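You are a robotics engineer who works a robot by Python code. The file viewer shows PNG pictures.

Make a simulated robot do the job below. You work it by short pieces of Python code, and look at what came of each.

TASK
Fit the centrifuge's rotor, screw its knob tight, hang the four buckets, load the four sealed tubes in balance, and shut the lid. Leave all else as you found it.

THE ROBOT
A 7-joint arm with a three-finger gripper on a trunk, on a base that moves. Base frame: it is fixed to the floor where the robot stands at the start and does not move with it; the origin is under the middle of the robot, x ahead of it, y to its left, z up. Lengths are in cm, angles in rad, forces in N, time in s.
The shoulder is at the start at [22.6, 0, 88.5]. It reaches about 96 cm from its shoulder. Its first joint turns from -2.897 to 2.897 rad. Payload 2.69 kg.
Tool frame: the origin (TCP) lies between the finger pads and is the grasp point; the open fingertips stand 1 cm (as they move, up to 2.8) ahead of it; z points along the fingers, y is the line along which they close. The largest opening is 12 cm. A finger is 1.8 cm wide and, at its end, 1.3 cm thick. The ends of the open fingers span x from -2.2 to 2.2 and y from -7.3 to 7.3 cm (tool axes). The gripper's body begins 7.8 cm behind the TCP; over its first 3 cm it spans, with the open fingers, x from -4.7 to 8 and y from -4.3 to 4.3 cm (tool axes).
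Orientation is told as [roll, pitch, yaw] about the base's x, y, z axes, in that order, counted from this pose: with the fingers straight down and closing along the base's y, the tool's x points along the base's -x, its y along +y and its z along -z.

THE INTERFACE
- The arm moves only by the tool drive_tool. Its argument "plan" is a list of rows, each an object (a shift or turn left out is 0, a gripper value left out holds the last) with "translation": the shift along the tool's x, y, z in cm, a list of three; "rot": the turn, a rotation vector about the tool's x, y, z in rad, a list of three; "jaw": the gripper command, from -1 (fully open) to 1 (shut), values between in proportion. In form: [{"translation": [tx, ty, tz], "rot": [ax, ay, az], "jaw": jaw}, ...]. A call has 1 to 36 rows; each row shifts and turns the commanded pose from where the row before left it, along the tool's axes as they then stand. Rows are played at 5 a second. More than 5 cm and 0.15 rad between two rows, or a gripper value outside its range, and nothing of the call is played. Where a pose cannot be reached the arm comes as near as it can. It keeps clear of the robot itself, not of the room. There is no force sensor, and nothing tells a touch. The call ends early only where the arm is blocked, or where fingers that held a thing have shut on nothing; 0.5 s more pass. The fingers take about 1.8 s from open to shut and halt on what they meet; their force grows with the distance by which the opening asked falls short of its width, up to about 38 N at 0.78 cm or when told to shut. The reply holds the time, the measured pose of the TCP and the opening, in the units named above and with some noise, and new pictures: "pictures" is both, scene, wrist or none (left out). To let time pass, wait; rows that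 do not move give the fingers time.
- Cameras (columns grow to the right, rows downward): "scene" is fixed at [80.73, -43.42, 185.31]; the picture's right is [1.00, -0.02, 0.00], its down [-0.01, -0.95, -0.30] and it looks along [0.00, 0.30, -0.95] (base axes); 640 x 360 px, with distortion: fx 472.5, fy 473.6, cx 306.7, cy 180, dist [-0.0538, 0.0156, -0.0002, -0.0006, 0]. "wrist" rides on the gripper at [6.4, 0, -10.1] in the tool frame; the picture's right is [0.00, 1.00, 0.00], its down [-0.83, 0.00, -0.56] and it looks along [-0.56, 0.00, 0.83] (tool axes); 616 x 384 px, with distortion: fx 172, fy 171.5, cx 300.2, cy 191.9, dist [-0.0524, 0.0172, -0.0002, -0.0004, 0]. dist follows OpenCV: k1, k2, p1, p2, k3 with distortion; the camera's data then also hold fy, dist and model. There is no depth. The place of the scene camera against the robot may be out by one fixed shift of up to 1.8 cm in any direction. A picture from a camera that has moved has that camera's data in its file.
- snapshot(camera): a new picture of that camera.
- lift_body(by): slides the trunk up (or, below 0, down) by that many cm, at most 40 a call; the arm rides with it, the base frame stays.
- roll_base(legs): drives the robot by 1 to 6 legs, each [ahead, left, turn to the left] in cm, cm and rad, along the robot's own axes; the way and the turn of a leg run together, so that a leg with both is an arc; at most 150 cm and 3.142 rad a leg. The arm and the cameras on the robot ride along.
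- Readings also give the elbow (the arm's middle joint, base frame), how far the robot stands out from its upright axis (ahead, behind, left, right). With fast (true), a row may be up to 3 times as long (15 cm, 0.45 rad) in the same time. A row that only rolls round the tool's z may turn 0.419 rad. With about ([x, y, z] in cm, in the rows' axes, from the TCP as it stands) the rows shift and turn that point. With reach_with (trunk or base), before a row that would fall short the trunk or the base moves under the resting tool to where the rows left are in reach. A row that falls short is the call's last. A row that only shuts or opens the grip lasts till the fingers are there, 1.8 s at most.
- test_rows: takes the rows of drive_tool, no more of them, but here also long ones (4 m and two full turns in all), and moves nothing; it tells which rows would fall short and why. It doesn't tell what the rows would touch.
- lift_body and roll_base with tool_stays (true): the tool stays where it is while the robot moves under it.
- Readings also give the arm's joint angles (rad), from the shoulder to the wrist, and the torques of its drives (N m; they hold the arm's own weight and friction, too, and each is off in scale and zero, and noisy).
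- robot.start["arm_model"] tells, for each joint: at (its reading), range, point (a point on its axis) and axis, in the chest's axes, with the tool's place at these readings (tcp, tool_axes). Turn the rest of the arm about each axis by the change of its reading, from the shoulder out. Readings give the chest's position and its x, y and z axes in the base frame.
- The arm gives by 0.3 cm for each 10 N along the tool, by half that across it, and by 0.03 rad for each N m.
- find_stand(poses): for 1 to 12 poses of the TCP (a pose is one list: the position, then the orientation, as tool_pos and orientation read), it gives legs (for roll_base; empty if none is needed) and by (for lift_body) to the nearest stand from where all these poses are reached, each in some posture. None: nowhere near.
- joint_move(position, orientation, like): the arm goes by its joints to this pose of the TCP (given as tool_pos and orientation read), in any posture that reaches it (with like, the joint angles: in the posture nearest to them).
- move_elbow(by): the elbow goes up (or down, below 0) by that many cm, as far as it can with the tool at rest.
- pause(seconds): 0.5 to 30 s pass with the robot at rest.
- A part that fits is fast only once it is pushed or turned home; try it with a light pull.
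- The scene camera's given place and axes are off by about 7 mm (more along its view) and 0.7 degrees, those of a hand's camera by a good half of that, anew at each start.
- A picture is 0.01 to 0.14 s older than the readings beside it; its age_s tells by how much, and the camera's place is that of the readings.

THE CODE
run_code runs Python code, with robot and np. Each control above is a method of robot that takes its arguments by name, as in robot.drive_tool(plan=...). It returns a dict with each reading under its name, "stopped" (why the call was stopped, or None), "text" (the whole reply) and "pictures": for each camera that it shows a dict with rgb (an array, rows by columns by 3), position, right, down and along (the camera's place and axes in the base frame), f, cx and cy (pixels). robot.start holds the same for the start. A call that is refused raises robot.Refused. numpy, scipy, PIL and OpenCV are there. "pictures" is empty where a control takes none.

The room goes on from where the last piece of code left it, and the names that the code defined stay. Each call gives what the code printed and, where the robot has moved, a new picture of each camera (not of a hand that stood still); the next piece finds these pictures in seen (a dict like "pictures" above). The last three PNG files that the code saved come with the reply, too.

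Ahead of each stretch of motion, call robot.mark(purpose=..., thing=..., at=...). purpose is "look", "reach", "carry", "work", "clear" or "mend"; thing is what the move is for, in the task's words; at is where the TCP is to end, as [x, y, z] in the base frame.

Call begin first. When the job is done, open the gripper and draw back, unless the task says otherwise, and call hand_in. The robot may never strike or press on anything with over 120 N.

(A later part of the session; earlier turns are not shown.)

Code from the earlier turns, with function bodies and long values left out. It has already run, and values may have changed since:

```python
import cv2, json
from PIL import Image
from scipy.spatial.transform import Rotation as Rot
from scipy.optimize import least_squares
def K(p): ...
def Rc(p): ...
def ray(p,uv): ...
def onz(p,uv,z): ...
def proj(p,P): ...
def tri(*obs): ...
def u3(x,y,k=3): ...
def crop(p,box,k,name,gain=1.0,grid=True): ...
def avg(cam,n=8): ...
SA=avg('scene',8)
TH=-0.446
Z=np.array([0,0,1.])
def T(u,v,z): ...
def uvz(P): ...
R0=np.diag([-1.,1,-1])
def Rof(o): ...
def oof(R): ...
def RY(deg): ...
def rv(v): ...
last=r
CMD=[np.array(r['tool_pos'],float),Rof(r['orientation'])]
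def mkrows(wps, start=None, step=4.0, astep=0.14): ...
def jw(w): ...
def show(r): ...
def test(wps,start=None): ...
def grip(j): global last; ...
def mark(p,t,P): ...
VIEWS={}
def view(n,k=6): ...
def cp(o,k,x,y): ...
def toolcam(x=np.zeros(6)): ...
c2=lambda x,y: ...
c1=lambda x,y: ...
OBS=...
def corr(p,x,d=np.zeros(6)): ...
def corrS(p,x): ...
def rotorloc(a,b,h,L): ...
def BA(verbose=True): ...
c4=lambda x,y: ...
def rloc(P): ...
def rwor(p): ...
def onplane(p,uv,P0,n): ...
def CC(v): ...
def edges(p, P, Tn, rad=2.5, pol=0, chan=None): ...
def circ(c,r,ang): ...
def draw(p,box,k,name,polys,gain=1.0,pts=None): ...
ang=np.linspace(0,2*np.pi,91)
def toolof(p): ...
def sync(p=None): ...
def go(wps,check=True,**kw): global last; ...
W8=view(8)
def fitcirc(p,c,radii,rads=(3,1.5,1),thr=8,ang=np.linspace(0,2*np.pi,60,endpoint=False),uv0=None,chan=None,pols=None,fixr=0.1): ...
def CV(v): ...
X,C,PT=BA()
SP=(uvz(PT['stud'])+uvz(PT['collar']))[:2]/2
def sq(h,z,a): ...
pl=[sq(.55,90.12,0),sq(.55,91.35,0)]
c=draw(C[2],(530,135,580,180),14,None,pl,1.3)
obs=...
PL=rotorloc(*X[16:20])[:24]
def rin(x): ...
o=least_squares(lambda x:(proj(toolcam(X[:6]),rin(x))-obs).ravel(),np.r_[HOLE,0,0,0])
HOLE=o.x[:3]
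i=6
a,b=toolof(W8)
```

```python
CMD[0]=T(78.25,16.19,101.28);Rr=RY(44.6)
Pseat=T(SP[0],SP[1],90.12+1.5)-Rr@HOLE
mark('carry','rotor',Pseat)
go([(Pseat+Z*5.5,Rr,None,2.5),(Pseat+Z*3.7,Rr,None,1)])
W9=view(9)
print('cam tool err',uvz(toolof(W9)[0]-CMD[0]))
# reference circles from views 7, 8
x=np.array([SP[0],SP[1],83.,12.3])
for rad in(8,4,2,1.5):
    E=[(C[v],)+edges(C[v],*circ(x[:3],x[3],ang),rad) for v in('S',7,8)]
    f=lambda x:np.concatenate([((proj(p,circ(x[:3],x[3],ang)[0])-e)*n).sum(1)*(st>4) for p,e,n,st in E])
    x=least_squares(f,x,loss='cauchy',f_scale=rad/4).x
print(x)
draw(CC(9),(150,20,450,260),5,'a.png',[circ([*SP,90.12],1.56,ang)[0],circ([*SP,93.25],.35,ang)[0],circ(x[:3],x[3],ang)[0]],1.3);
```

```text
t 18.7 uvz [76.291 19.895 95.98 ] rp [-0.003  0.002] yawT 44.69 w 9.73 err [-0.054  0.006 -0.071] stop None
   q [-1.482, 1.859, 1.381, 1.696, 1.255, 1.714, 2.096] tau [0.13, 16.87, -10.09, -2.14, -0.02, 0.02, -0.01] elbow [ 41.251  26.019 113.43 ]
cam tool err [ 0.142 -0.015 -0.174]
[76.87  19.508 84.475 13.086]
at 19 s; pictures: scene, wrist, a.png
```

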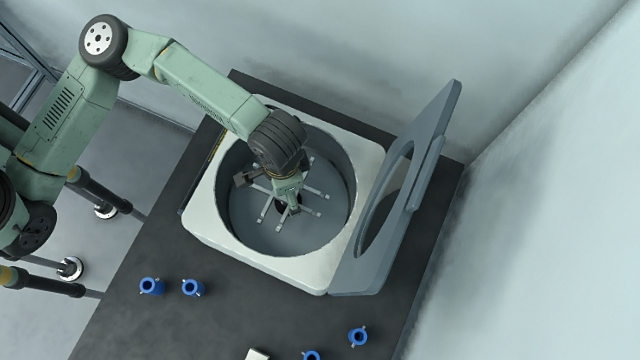

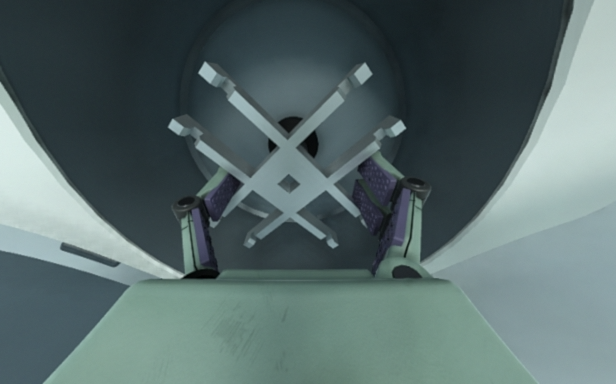

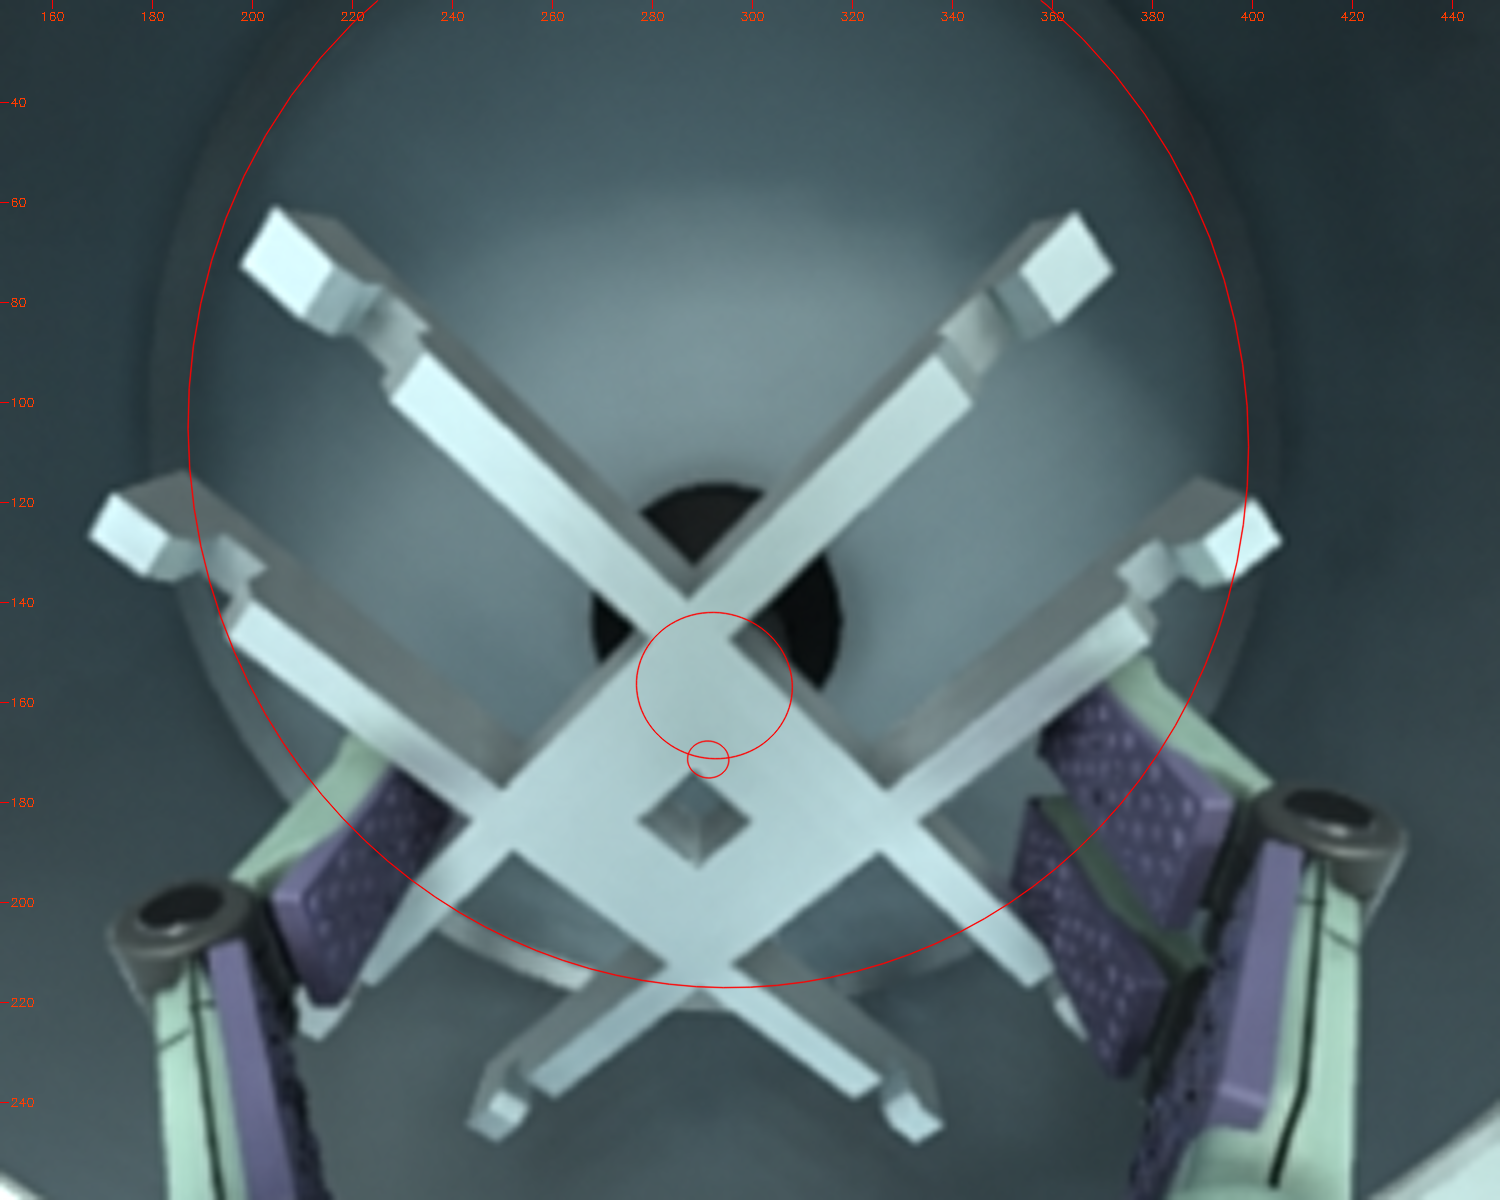

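```python
FLOOR=x.copy()
def fitring(x,vs,thr,pol=0,rads=(4,2,1.5),fix=False,ang=ang):
    x=np.array(x,float)
    for rad in rads:
        E=[(C[v],)+edges(C[v],*circ(x[:3],x[3],ang),rad,pol=pol) for v in vs]
        f=lambda x:np.concatenate([((proj(p,circ(x[:3],x[3],ang)[0])-e)*n).sum(1)*(st>thr) for p,e,n,st in E])
        x=least_squares(f,x,loss='cauchy',f_scale=rad/5).x
    return x
CONE=fitring([*SP,84.5,3.1],('S',7,8),10);RIM=fitring([*SP,97.5,13.5],('S',1,2,7,8),25);print(CONE,RIM)
def shifted(p,d): q=dict(p);q['position']=p['position']+T(*d[:3]);return q
def localize(p,rings,zs=.07):
    d=np.zeros(3)
    for rad in(3,1.5,1):
        E=[(circ(x[:3],x[3],ang)[0],thr)+edges(shifted(p,d),*circ(x[:3],x[3],ang),rad) for x,thr in rings]
        f=lambda d:np.concatenate([((proj(shifted(p,d),P)-e)*n).sum(1)*(st>thr)*(e[:,1]>2)*(e[:,1]<265)*(e[:,0]>2)*(e[:,0]<613) for P,thr,e,n,st in E]+[[d[2]/zs*.5]])
        d=least_squares(f,d,loss='cauchy',f_scale=.3).x
    return d
for v,p in((8,C[8]),(9,CC(9))):
  for rings in([(CONE,10)],[(FLOOR,2)],[(RIM,20)],[(CONE,10),(FLOOR,2),(RIM,20)]):
    d=localize(p,rings);a,b=toolof(VIEWS[v]);print(v,d,uvz(a+b@(HOLE+[0,0,1.5]))+d-[*SP,0])
```

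```text
[76.901 19.531 84.559  3.003] [76.825 19.434 97.54  13.65 ]
8 [ 0.051 -0.476  0.019] [ 2.049 -4.148 99.109]
8 [ 0.012 -0.037 -0.101] [ 2.01  -3.708 98.989]
8 [ 0.034 -0.014 -0.036] [ 2.032 -3.686 99.055]
8 [ 0.027 -0.034 -0.04 ] [ 2.025 -3.706 99.05 ]
9 [-0.073  0.02  -0.001] [ 0.068 -0.003 93.646]
9 [-0.094  0.005  0.066] [ 0.047 -0.017 93.713]
9 [-0.072 -0.053  0.102] [ 0.069 -0.076 93.749]
9 [-0.064 -0.017  0.101] [ 0.076 -0.04  93.748]
at 19 s; pictures: none, as the robot has not moved
```

```python
P=CMD[0]+T(-.05,.01,0)
go([(P-Z*1.8,Rr,None,.9),(P-Z*2.8,Rr,None,.34)])
W10=view(10);crop(W10,(230,120,350,240),8,'a.png',1.2);
```

```text
t 20.3 uvz [76.294 20.051 93.18 ] rp [-0.003  0.   ] yawT 44.69 w 9.73 err [-0.001  0.152 -0.071] stop None
   q [-1.491, 1.824, 1.415, 1.731, 1.293, 1.677, 2.086] tau [0.11, 17.37, -10.64, -1.49, -0.27, 0.19, -0.02] elbow [ 41.027  26.744 111.8  ]
at 20 s; pictures: scene, wrist, a.png
```

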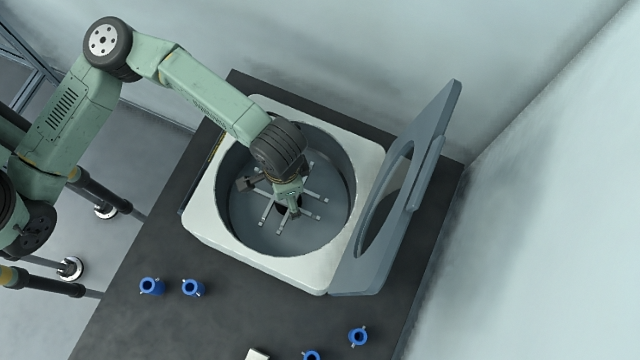

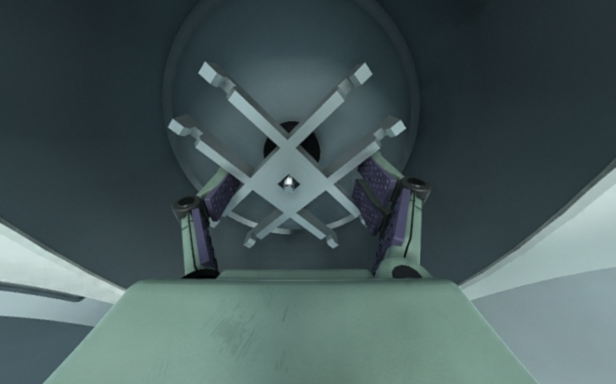

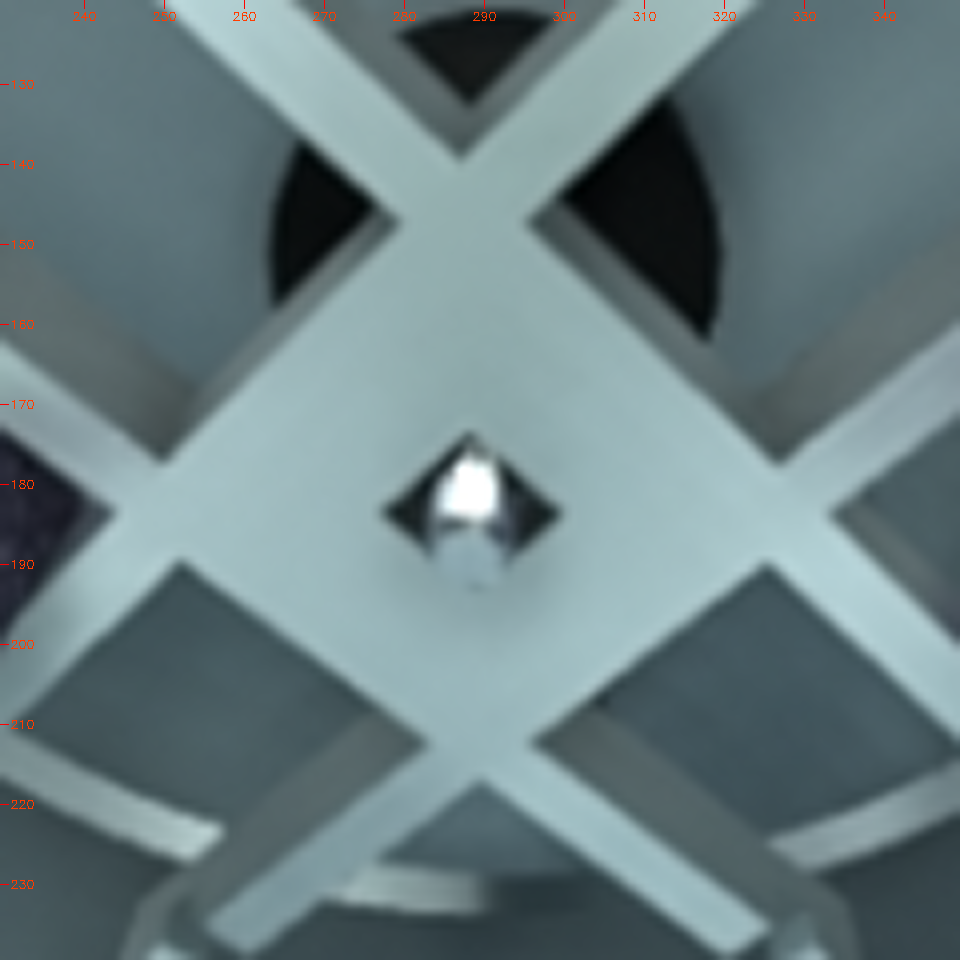

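```python
P=CMD[0].copy();mark('work','rotor',P-Z*1.0)
go([(P-Z*1.25,Rr,None,.42)])
W11=view(11);crop(W11,(230,120,350,240),8,'a.png',1.2);
d=localize(CC(11),[(CONE,10),(FLOOR,2),(RIM,20)]);a,b=toolof(W11);print(d,uvz(a+b@(HOLE+[0,0,1.5]))+d-[*SP,0])
```

```text
t 21.2 uvz [76.248 19.985 92.35 ] rp [-0.002 -0.003] yawT 44.75 w 9.73 err [-0.047  0.086  0.349] stop None
   q [-1.491, 1.813, 1.426, 1.742, 1.307, 1.665, 2.079] tau [1.42, 13.19, -6.86, 0.14, -1.03, 0.08, 0.04] elbow [ 41.252  26.552 111.36 ]
[ 0.11  -0.032 -0.006] [ 0.016  0.01  90.171]
at 21 s; pictures: scene, wrist, a.png
```

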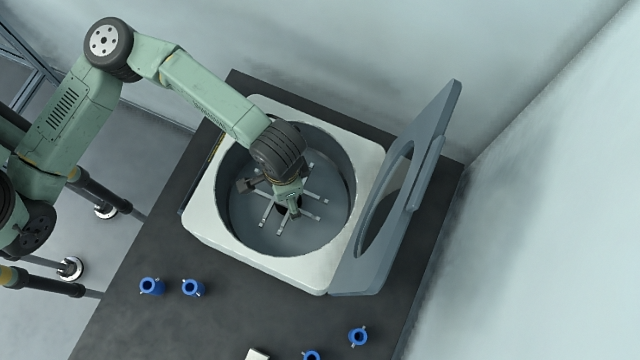

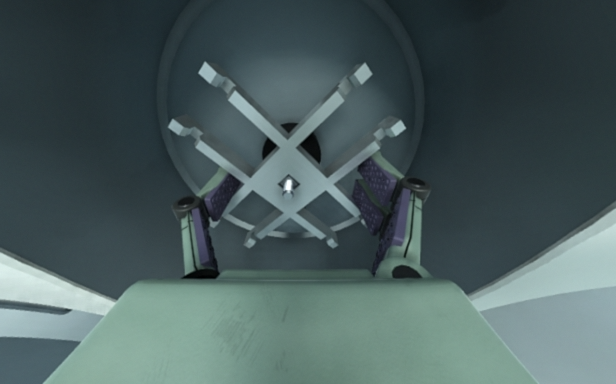

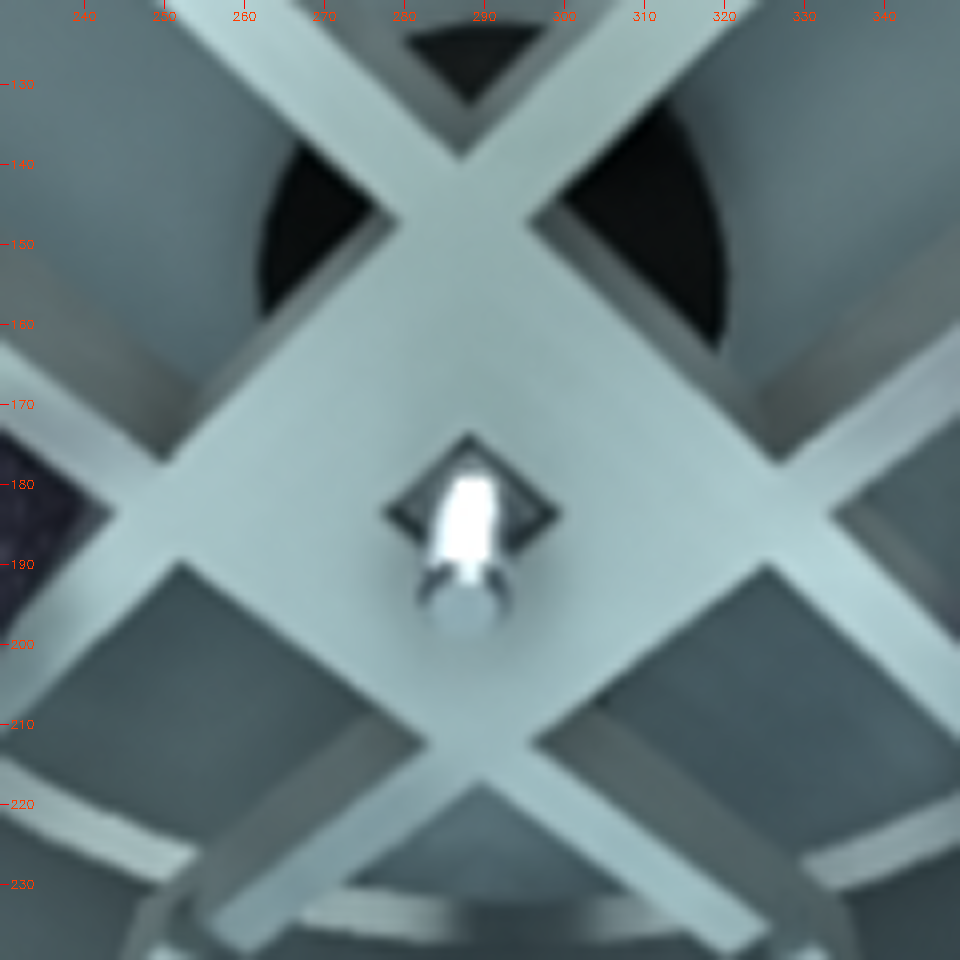

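```python
P=CMD[0].copy();PS=T(*SP,94.8)
test([(PS,RY(a),None) for a in range(45,346,20)])
KN=T(100.9,-34.65,84.9)
for y in(0,45,90,135,180):
    print(y);test([(P+Z*10,RY(45),None),(T(85,0,102),RY(45+(y-45)*.4),None),(KN+T(-4,3,12),RY(y),None),(KN+Z*5,RY(y),None),(KN,RY(y),None)])
print(last['text'])
```

```text
would fall short: row 16 (row 16: the arm would meet the robot's body; short by 0.0 cm and 0.105 rad; another posture of the arm reaches the last pose; with reach_with the robot looks for a place from which the rows are in reach)
0
every row is in reach
45
every row is in reach
90
every row is in reach
135
every row is in reach
180
every row is in reach
clock: 21.2
tool_pos: [77.41, -14.86, 92.35]
orientation: [-0.002, -0.003, 0.335]
gripper_width: 9.73
joint angles: [-1.491, 1.813, 1.426, 1.742, 1.307, 1.665, 2.079]
joint torques: [1.42, 13.19, -6.86, 0.14, -1.03, 0.08, 0.04]
elbow: [48.67, 6.16, 111.36]
joints allow a turn about the tool's z of: [0.873, -1.745]
trunk travel left (down, up): [-60.1, 1.2]
robot x, y, heading: [7.73, -12.17, -0.446]
stands out: [69.5, 30.6, 41.1, 30.6]
chest position: [18.82, -17.68, 102.32]
chest axes: [[0.9019, -0.4319, 0.0005], [0.4319, 0.9019, 0.0], [-0.0005, 0.0002, 1.0]]
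at 21 s; pictures: scene, wrist
```

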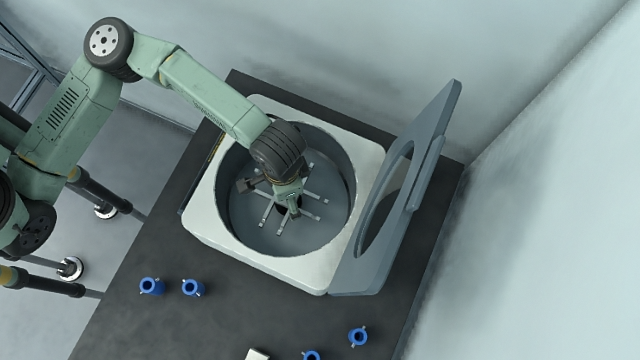

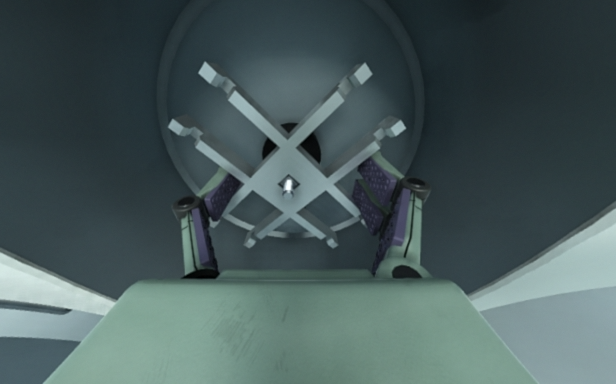

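```python
rows,_,_=mkrows([(PS,RY(45),None,5)]+[(PS,RY(a),None) for a in np.arange(53,326,8)]);print(len(rows),robot.test_rows(plan=rows)['text'])
mark('clear','rotor',P+Z*9.5)
go([(P+Z*.3,Rr,jw(11.2)),(P+Z*.3,Rr,None),(P+Z*.3,Rr,None),(P+Z*3,Rr,None,1.5),(P+Z*9.5,Rr,None,3.3)])
W12=view(12)
mark('reach','knob',KN)
go([(T(77.5,10,102.3),RY(53),jw(6)),(T(80.5,-3,102),RY(65),None),(T(96,-29,96),RY(85),None),(KN+Z*5,RY(90),None,2.5)])
W13=view(13);S13=avg('scene',4)
crop(W12,(150,20,450,260),4,'a.png',1.2);crop(W13,(150,20,450,260),5,'b.png',1.2);
```

```text
36 every row is in reach
t 23.1 uvz [ 76.221  20.017 101.46 ] rp [0.    0.005] yawT 44.63 w 11.21 err [-0.073  0.118 -0.041] stop None
   q [-1.464, 1.923, 1.311, 1.614, 1.194, 1.799, 2.119] tau [-0.51, 16.48, -9.22, -2.16, 0.05, 0.06, -0.01] elbow [ 41.68   25.193 115.86 ]
t 27.4 uvz [100.869 -34.615  89.91 ] rp [0.005 0.006] yawT 90.24 w 6.05 err [-0.031  0.035  0.01 ] stop None
   q [0.276, 1.747, 1.772, 0.216, 1.33, 1.703, 1.077] tau [-0.46, 26.38, -1.86, -1.27, 0.0, -0.03, -0.02] elbow [ 68.127 -20.708 108.09 ]
at 27 s; pictures: scene, wrist, a.png, b.png
```

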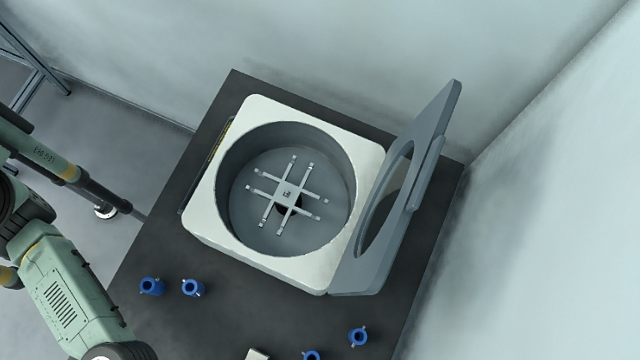

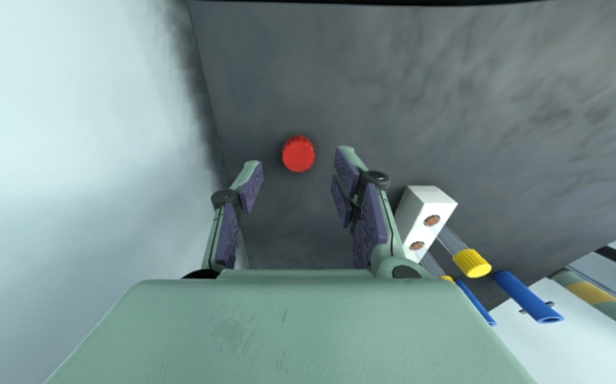

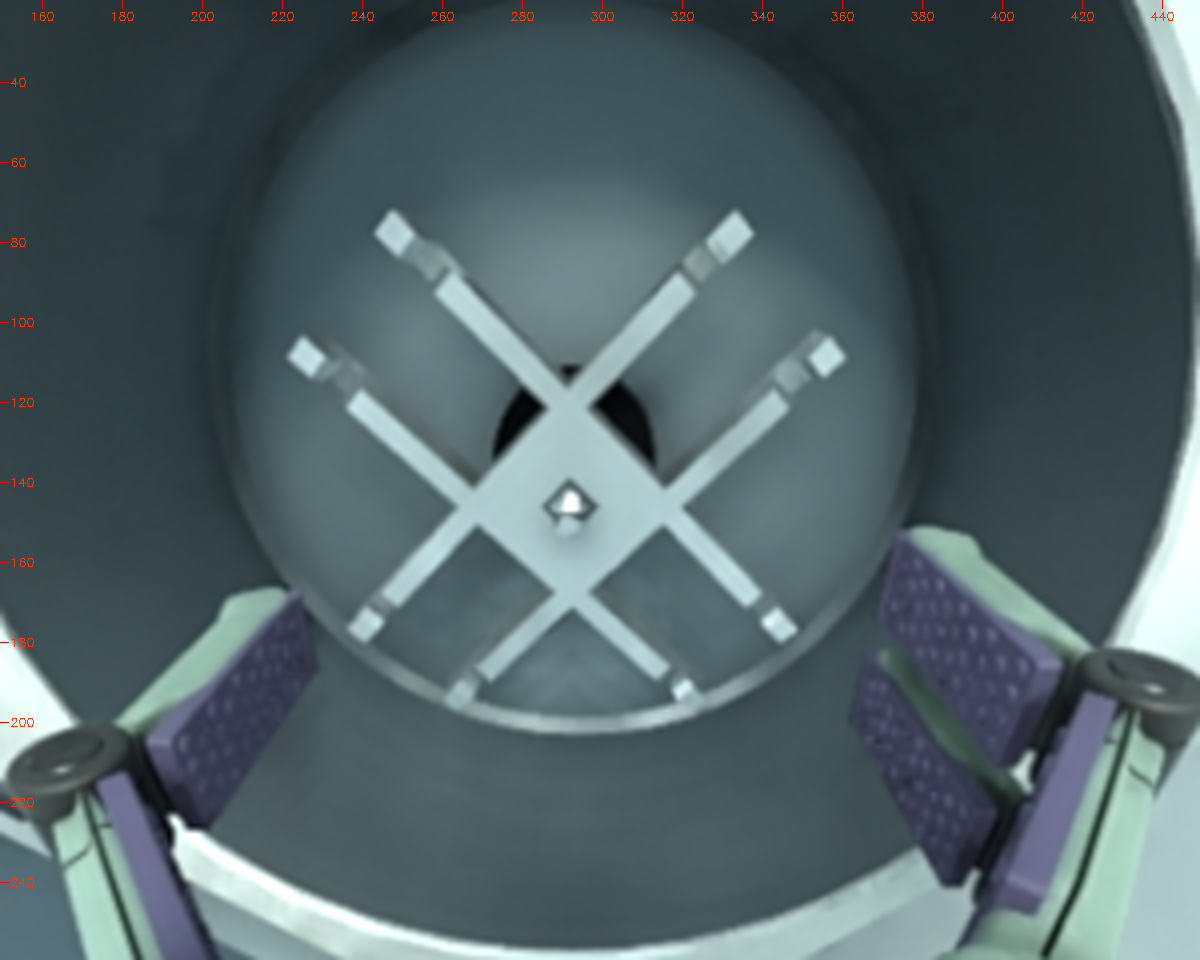

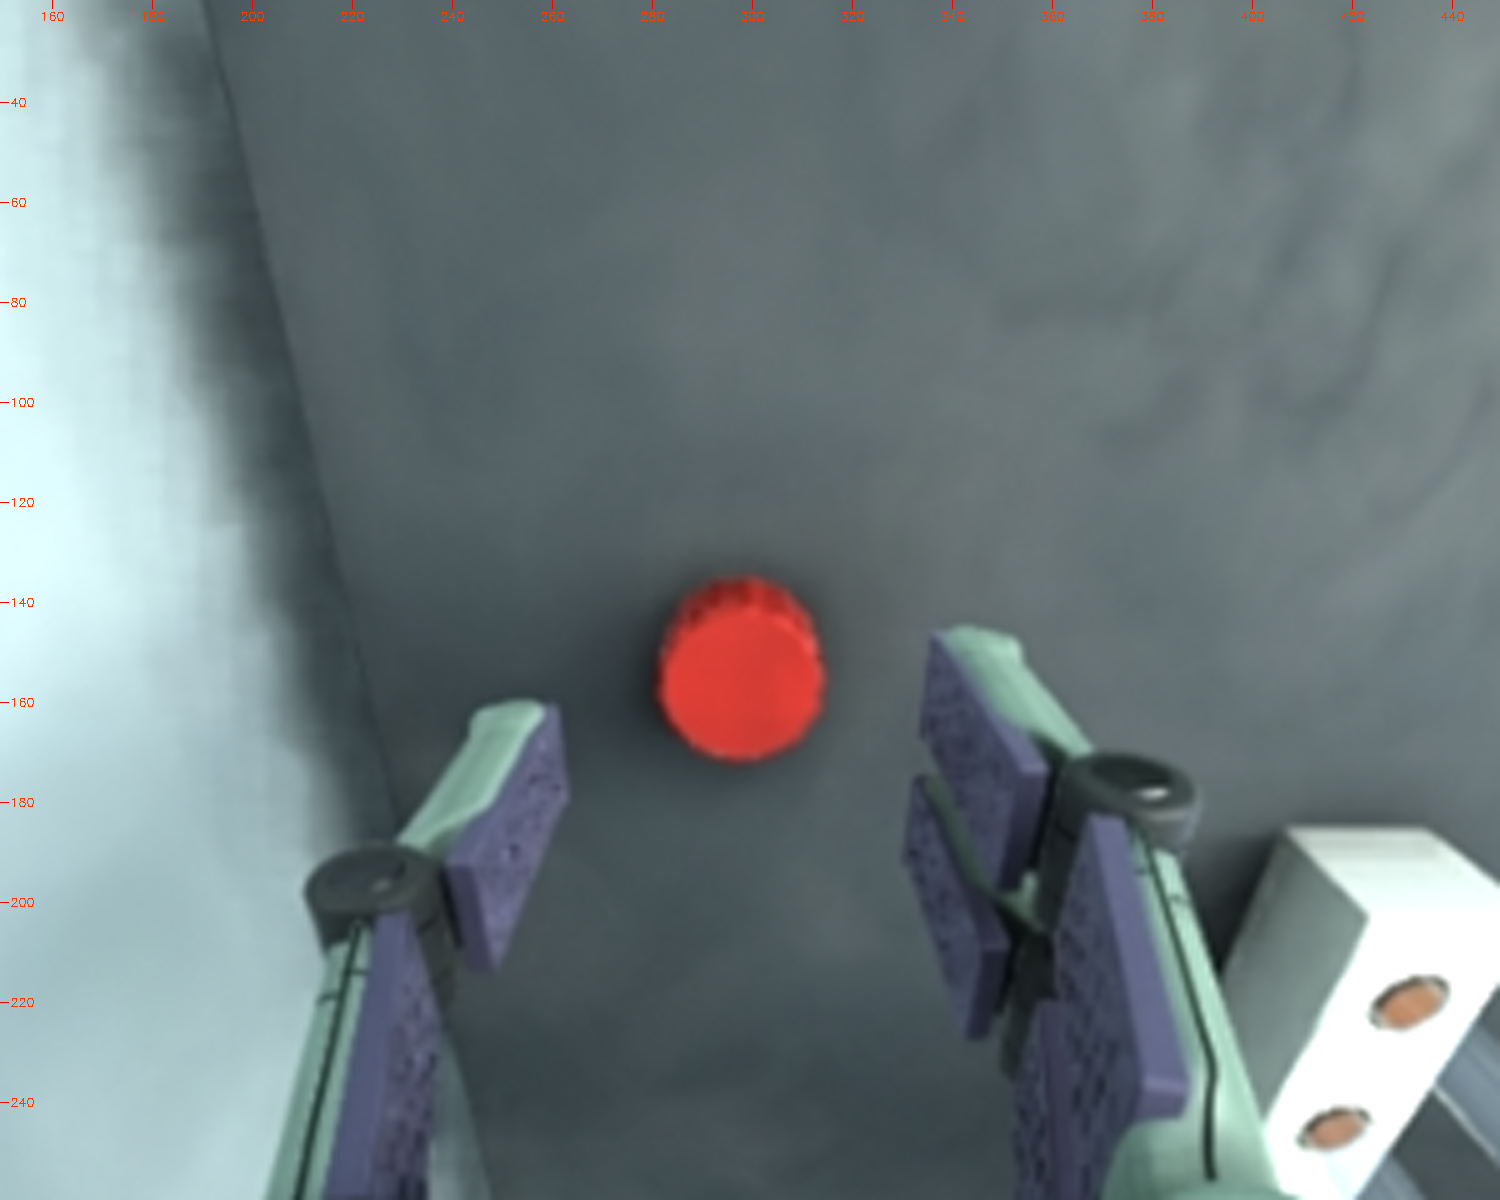

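```python
c5=lambda x,y:cp((150,20),5,x,y)
x,q,e=fitcirc(CC(13),[100.9,-34.65,83.7],np.array([1.6]),uv0=c5(741,683),rads=(2,1));print(x,q,e)
OBS['knob'][13]=tuple(q);OBS['rk4'][13]=c5(1367,917);OBS['rk3b'][13]=c5(1427,828);OBS['stud'][12]=cp((150,20),4,568,525)
X,C,PT=BA(False)
print(uvz(PT['knob']),uvz(PT['stud']),uvz(PT['collar']),X[25+42:25+54])
print('bottom edge',uvz(onz(C[13],c5(742,575),81.7)))
print('tool',uvz(toolof(W13)[0]),uvz(W13['tool']),np.degrees(oof(toolof(W13)[1])))
tc=toolcam(X[:6])
print('tips',[onplane(tc,c5(*q),np.array([x,0,0]),np.array([1.,0,0])) for q,x in[((557,705),.86),((569,797),-.86),((930,632),2.16),((902,860),-2.16)]])
print('wall',[uvz(onz(C[13],c5(*q),81.7)) for q in[(205,0),(390,820)]])
```

```text
[100.918 -34.418   1.664] [297.832 156.702] 0.11847911961889884
mount [ 0.257  0.095 -0.253 -0.001  0.009  0.002] [0.05  0.024 0.153 0.001 0.001 0.001]
scene [ 0.289  1.721 -0.382 -0.003  0.005  0.005]
rotor [ 66.443 -27.511  83.148  18.357   1.624   2.416   0.607   8.409] [0.057 0.041 0.176 0.088 0.011 0.013 0.011 0.044]
fing [ 0.859  5.991  1.084  6.17  -3.489]
[100.848 -34.48   83.742] [76.865 19.596 93.303] [76.858 19.555 90.186] [-0.028 -0.005 -0.01  -0.     0.     0.    -0.056 -0.016  0.011 -0.     0.     0.001]
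bottom edge [100.829 -36.185  81.7  ]
tool [100.984 -34.544  89.877] [100.869 -34.615  89.91 ] [ 0.365  0.272 64.675]
tips [array([ 0.86 , -3.006,  2.847]), array([-0.86 , -2.982,  2.774]), array([2.16, 3.05, 2.78]), array([-2.16 ,  3.036,  2.732])]
wall [array([109.422, -45.279,  81.7  ]), array([109.709, -30.036,  81.7  ])]
at 27 s; pictures: none, as the robot has not moved
```

```python
sync(W13);KN=T(100.87,-34.48,84.85)
mark('reach','knob',KN)
go([(KN+Z*1,RY(90),jw(5),2),(KN,RY(90),None)]);W14=view(14)
x,q,e=fitcirc(CC(14),[100.9,-34.5,83.72],np.array([1.66]),rads=(3,2,1));a,b=toolof(W14);kin=b.T@(T(x[0],x[1],83.72)-a);print(x,kin)
assert np.abs(kin[:2]).max()<.2
grip(1);W15=view(15)
mark('carry','knob',T(*SP,95))
go([(KN+Z*1,RY(90),None),(KN+T(-.5,.3,5),RY(90),None,2.5)]);W16=view(16)
Image.fromarray(np.hstack([crop(w,(255,135,345,225),6,None,1.2) for w in(W14,W15,W16)])).save('a.png')
```

```text
t 28.8 uvz [100.828 -34.413  84.96 ] rp [-0.004  0.001] yawT 89.78 w 5.05 err [-0.042  0.067  0.11 ] stop None
   q [0.14, 1.717, 1.796, 0.499, 1.306, 1.59, 0.951] tau [-0.32, 26.08, -4.43, -1.85, -0.07, -0.06, 0.0] elbow [ 69.553 -16.203 106.69 ]
[100.986 -34.463   1.68 ] [0.016 0.026 1.172]
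t 29.7 uvz [100.841 -34.396  84.96 ] rp [-0.004  0.001] yawT 89.78 w 3.32 err [-0.029  0.084  0.11 ] stop None
   q [0.138, 1.717, 1.796, 0.499, 1.306, 1.59, 0.951] tau [-0.14, 25.62, -4.45, -1.94, -0.03, 0.04, -0.01] elbow [ 69.553 -16.203 106.69 ]
t 30.8 uvz [100.383 -34.249  89.93 ] rp [-0.004  0.002] yawT 89.78 w 3.32 err [ 0.013 -0.069  0.08 ] stop None
   q [0.136, 1.784, 1.777, 0.497, 1.292, 1.658, 0.951] tau [0.46, 25.57, -4.36, -2.33, -0.03, 0.12, 0.05] elbow [ 68.889 -16.321 109.38 ]
at 31 s; pictures: scene, wrist, a.png
```

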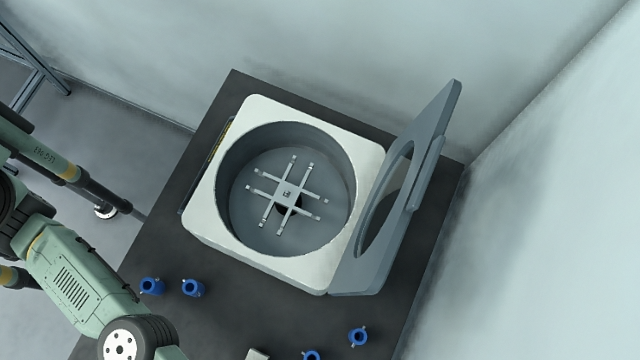

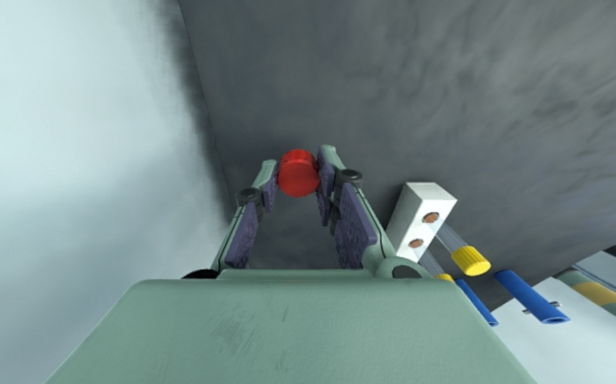

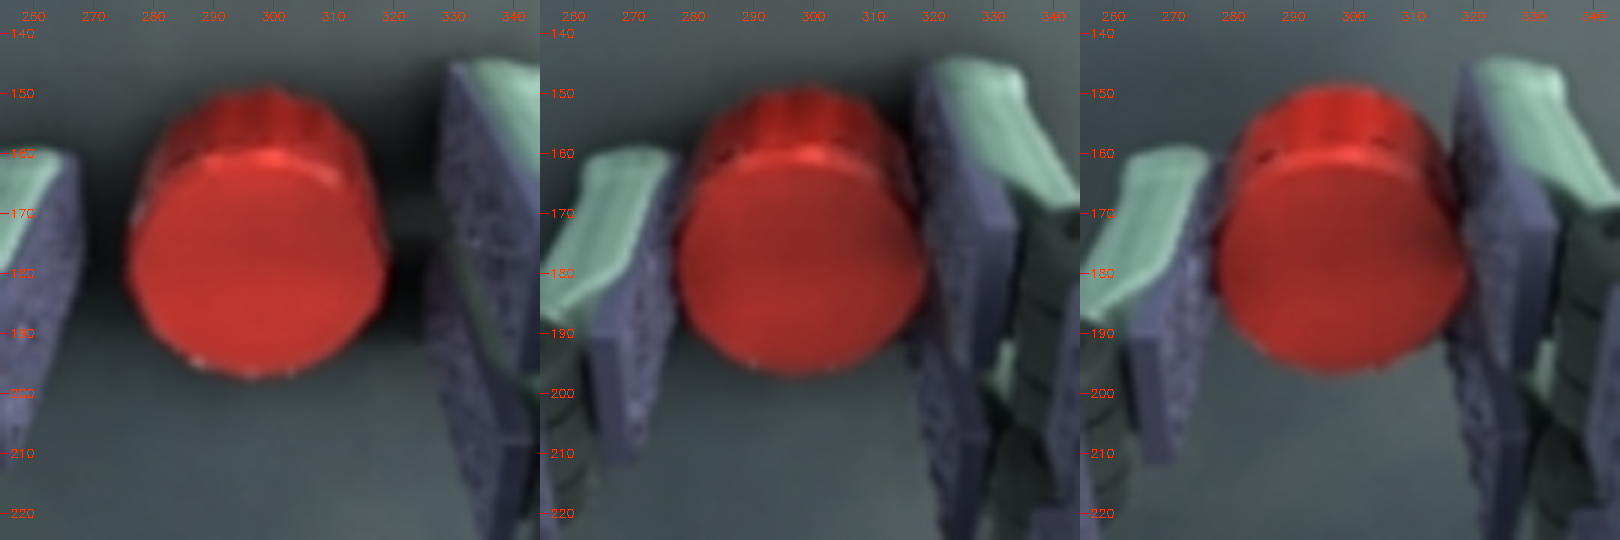

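```python
SP=np.array([76.87,19.55]);KIN=np.array([.03,.04,0])
Pk=T(*SP,97.1)-RY(320)@KIN
mark('carry','knob',T(*SP,95))
go([(T(94,-28,97),RY(122),None),(T(82,-12,102),RY(186),None),(T(77.5,5,102.6),RY(258),None),(T(76.9,17,101),RY(306),None),(Pk+Z*1.2,RY(320),None,2),(Pk,RY(320),None)],astep=.145)
W17=view(17)
def where(p,pt,rings=None):
    d=localize(CC(p),rings or[(CONE,10),(FLOOR,2),(RIM,20)]);a,b=toolof(p);return uvz(a+b@np.array(pt))+d,d
w,d=where(W17,KIN+[0,0,3.2]);print(w-[*SP,0],d)
def rotorpolys(c,yaw):
    a,b,h,L=X[16:20];out=[]
    for k in range(4):
        R=rv([0,0,TH+np.radians(yaw+90*k)]);out.append(np.array([[b,b,0],[L,b,0],[L,a,0],[b,a,0],[b,-a,0],[L,-a,0],[L,-b,0],[b,-b,0]])@R.T+T(*c))
    return out
draw(shifted(CC(17),d),(150,20,450,260),5,'a.png',rotorpolys([*SP,91.67],-.4)+[circ([*SP,93.28],.35,ang)[0]],1.2);
```

```text
t 37.3 uvz [76.959 19.494 97.32 ] rp [ 0.003 -0.004] yawT -40.39 w 3.32 err [ 0.092 -0.006  0.22 ] stop None
   q [-1.473, 1.934, 1.421, 1.674, 1.194, 1.669, -2.686] tau [-0.56, 16.69, -9.76, -2.54, 0.0, -0.02, 0.03] elbow [ 41.537  24.959 115.65 ]
[ 0.141 -0.009 94.062] [ 0.135 -0.159  0.133]
at 37 s; pictures: scene, wrist, a.png
```

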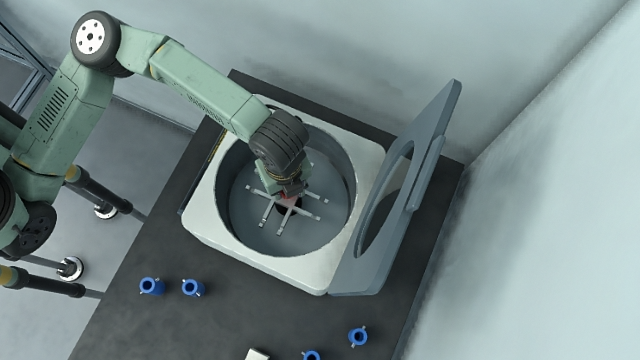

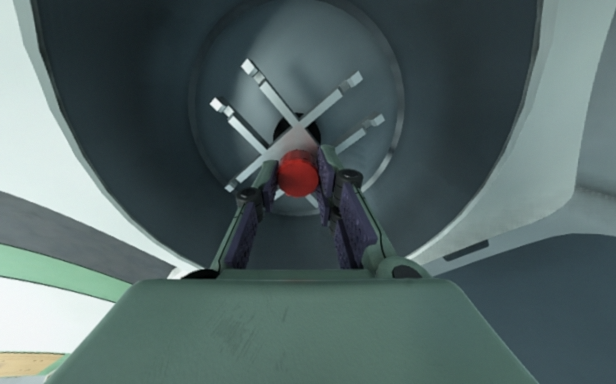

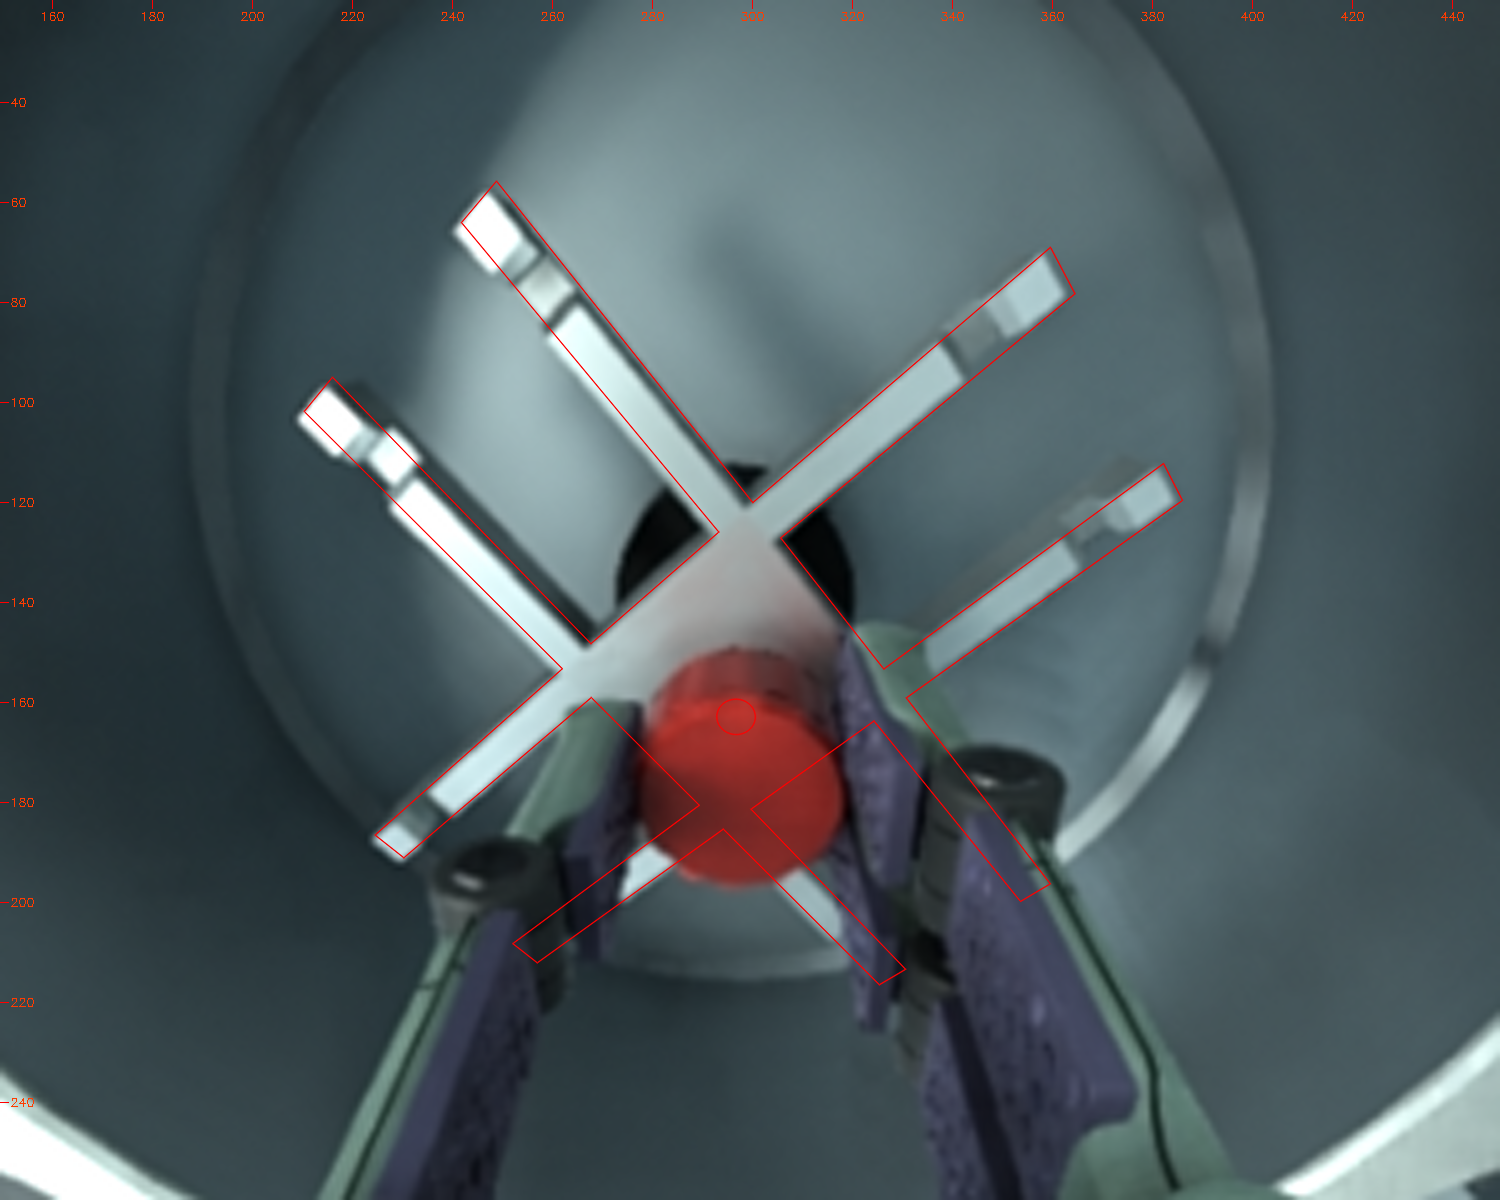

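```python
RA,RB,RH,RL=X[16:20]
def rotoredges():
    a,b,L=RA,RB,RL;segs=[((b+.3,b),(6.2,b)),((7.8,b),(8.2,b)),((L,b-.2),(L,a+.2)),((8.2,a),(7.8,a)),((6.2,a),(b+.3,a)),((b,a-.3),(b,-a+.3)),((b+.3,-a),(6.2,-a)),((7.8,-a),(8.2,-a)),((L,-a-.2),(L,-b+.2)),((8.2,-b),(7.8,-b)),((6.2,-b),(b+.3,-b))]
    P=[];Tn=[]
    for k in range(4):
        R=rv([0,0,k*np.pi/2])
        for p,q in segs:
            p=np.array([*p,0.]);q=np.array([*q,0.]);l=np.linalg.norm(q-p)
            for t in np.linspace(0,1,max(3,int(l/.25))):P.append(R@(p+t*(q-p)));Tn.append(R@(q-p)/l)
    return np.array(P),np.array(Tn)
RP,RT=rotoredges()
def locrotor(p,yaw=-.4,z=91.67,rads=(3,2,1.2),pr=True):
    # returns the rotor centre as seen with the picture's own camera pose, and its yaw
    c=CC(p);x=np.array([*SP,z,yaw]);im=np.array(p['rgb'],np.float32)
    g=im[...,1]+1;bad=(im[...,0]/g>1.12)|(im[...,2]/g>1.16)|(im[...,2]/g<.95)
    bad=cv2.dilate(cv2.morphologyEx(bad.astype(np.uint8),cv2.MORPH_OPEN,np.ones((3,3))),np.ones((3,3)))
    def m(x):R=rv([0,0,TH+np.radians(x[3])]);return RP@R.T+T(*x[:3]),RT@R.T
    for rad in rads:
        e,n,st=edges(c,*m(x),rad,pol=1)
        ei=np.clip(np.round(e+1.5*n).astype(int),0,[615,383])
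        ok=(st>12)&(e[:,1]>2)&(e[:,1]<265)&(bad[ei[:,1],ei[:,0]]==0)
        f=lambda x:np.r_[(((proj(c,m(x)[0])-e)*n).sum(1))[ok],(x[2]-z)/.15*.3]
        o=least_squares(f,x,loss='cauchy',f_scale=.3);x=o.x
    if pr:print('rotor seen at',x,'n',ok.sum(),'med res %.2f'%np.median(abs(o.fun)))
    return x
def rel(p,pt,x):
    a,b=toolof(p);return uvz(a+b@np.array(pt,float))-x[:3]
x12=locrotor(W12);x11=locrotor(W11)
x=locrotor(W17);print(rel(W17,KIN+[0,0,3.2],x))
draw(CC(17),(150,20,450,260),5,'a.png',rotorpolys(x[:3],x[3]),1.2);
```

```text
rotor seen at [76.97  19.659 91.551 -0.109] n 314 med res 0.12
rotor seen at [76.799 19.579 91.635 -0.449] n 296 med res 0.29
rotor seen at [76.738 19.57  91.553 -0.143] n 204 med res 0.19
[0.138 0.13  2.376]
at 37 s; pictures: a.png
```

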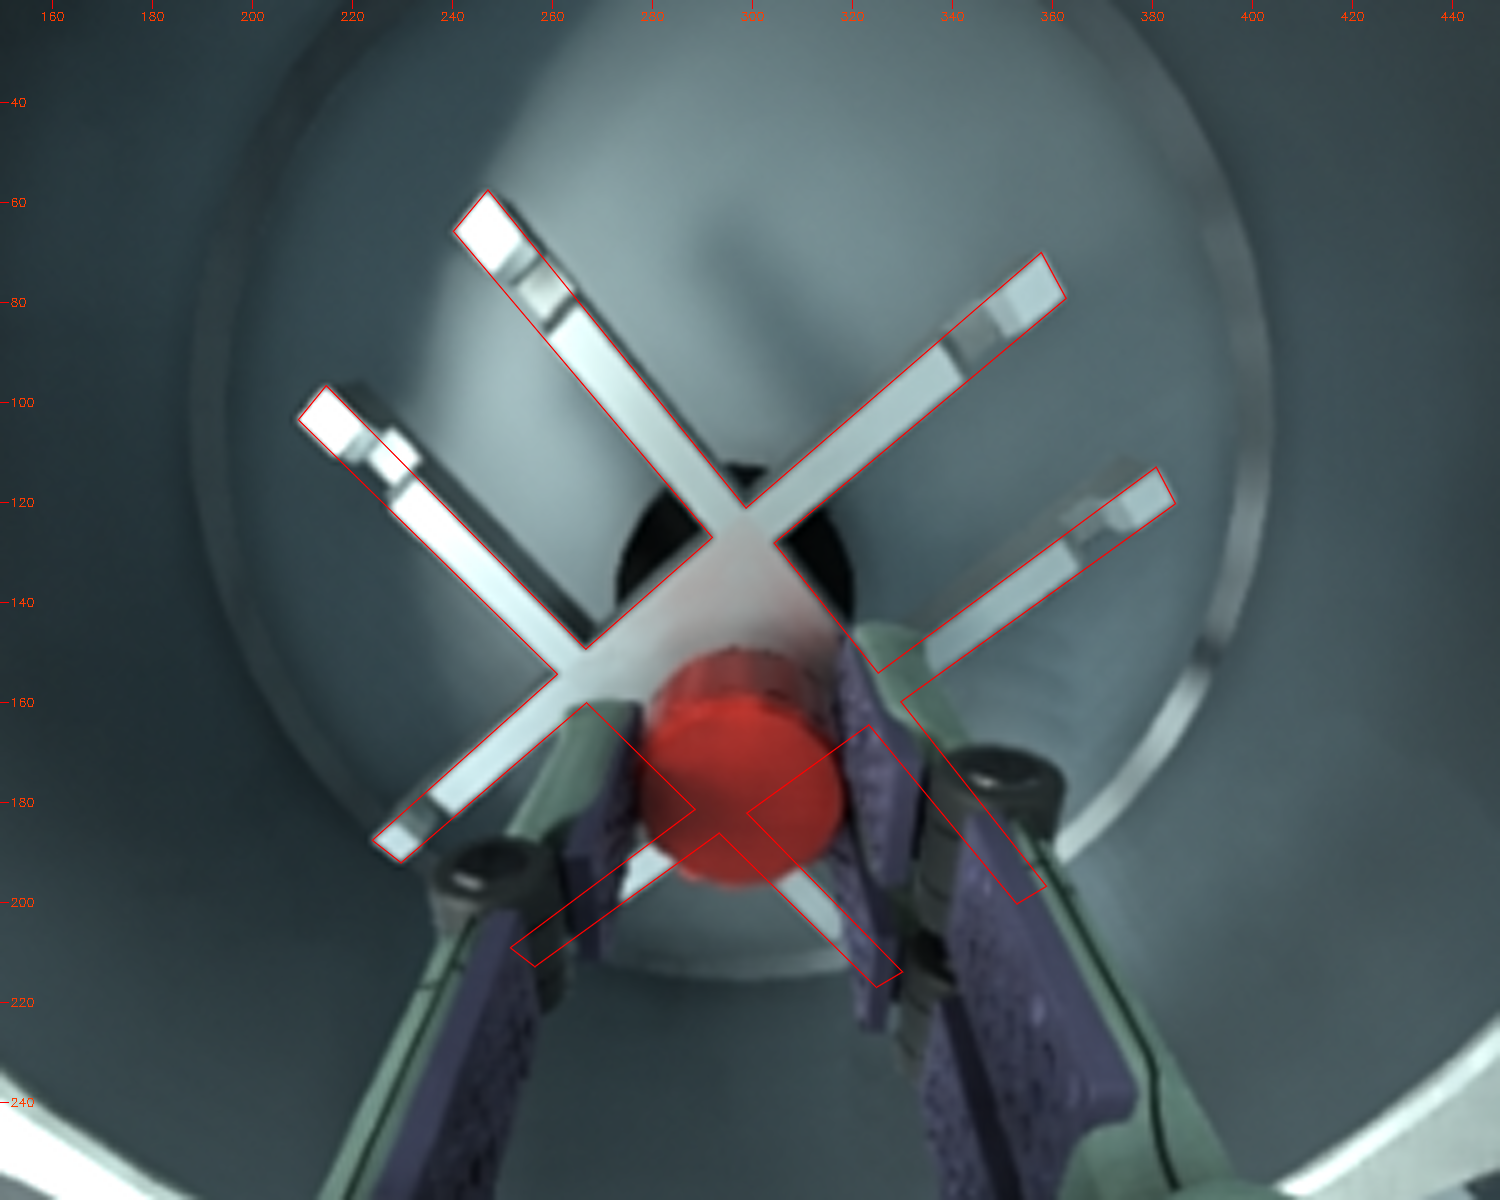

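```python
AM=robot.start['arm_model']
def fk(q,r=None):
    r=r or last;R=np.eye(3);t=np.zeros(3);ax=[];pt=[]
    for i in range(7):
        a=np.array(AM['axis'][i]);p=np.array(AM['point'][i]);ax.append(R@a);pt.append(R@p+t)
        Ri=rv(a/np.linalg.norm(a)*(q[i]-AM['at'][i]));t=R@(p-Ri@p)+t;R=R@Ri
    Cx=np.array(r['chest axes']).T;c=np.array(r['chest position'])
    return Cx@(R@AM['tcp']+t)+c,Cx@R@np.array(AM['tool_axes']).T,np.array(ax)@Cx.T,np.array(pt)@Cx.T+c
def force(r,r0):
    P,R,ax,pt=fk(r['joint angles'],r);J=np.cross(ax,(P-pt)/100);w=1/np.array([.4,.4,.35,.3,.1,.1,.05])
    dt=np.array(r['joint torques'])-r0['joint torques']
    F=np.linalg.lstsq(J*w[:,None],-dt*w,rcond=None)[0];print('   force on hand uvz',uvz(F).round(1),'tau7 %.2f'%dt[6]);return uvz(F)
r0=last
Rn=Rot.from_matrix([toolof(W17)[1],W17['Rt']]).mean().as_matrix();CMD[1]=Rn
CMD[0]=CMD[0]+T(.13,.11,0.15)
Pk=T(*SP,97.25)-RY(320)@KIN
go([(Pk-Z*.4,RY(320),None),(Pk-Z*1.25,RY(320),None,.3)]);F=force(last,r0)
if F[2]<3.5: go([(Pk-Z*1.85,RY(320),None,.3)]);F=force(last,r0)
if F[2]<3.5: go([(Pk-Z*2.3,RY(320),None,.25)]);F=force(last,r0)
W18=view(18);x=locrotor(W18);print(rel(W18,KIN+[0,0,3.2],x))
draw(CC(18),(150,20,450,260),5,'a.png',rotorpolys(x[:3],x[3]),1.2);
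```

```text
t 38.5 uvz [76.874 19.464 96.   ] rp [-0.004  0.002] yawT -39.82 w 3.32 err [ 0.006 -0.036  0.   ] stop None
   q [-1.473, 1.922, 1.44, 1.689, 1.203, 1.656, -2.702] tau [0.53, 16.52, -9.86, -2.38, -0.3, -0.37, 0.05] elbow [ 41.264  25.205 115.39 ]
   force on hand uvz [-1.2  1.5  0.5] tau7 0.02
t 39.1 uvz [76.74  19.511 95.54 ] rp [-0.004  0.002] yawT -39.82 w 3.32 err [-0.127  0.011  0.14 ] stop None
   q [-1.475, 1.916, 1.445, 1.695, 1.208, 1.649, -2.702] tau [0.73, 14.9, -7.92, -2.05, -0.01, -0.36, -0.04] elbow [ 41.707  25.461 114.83 ]
   force on hand uvz [-1.6  0.6  5.6] tau7 -0.07
rotor seen at [76.928 19.536 91.595 -0.169] n 222 med res 0.20
[-0.055  0.067  0.737]
at 39 s; pictures: scene, wrist, a.png
```

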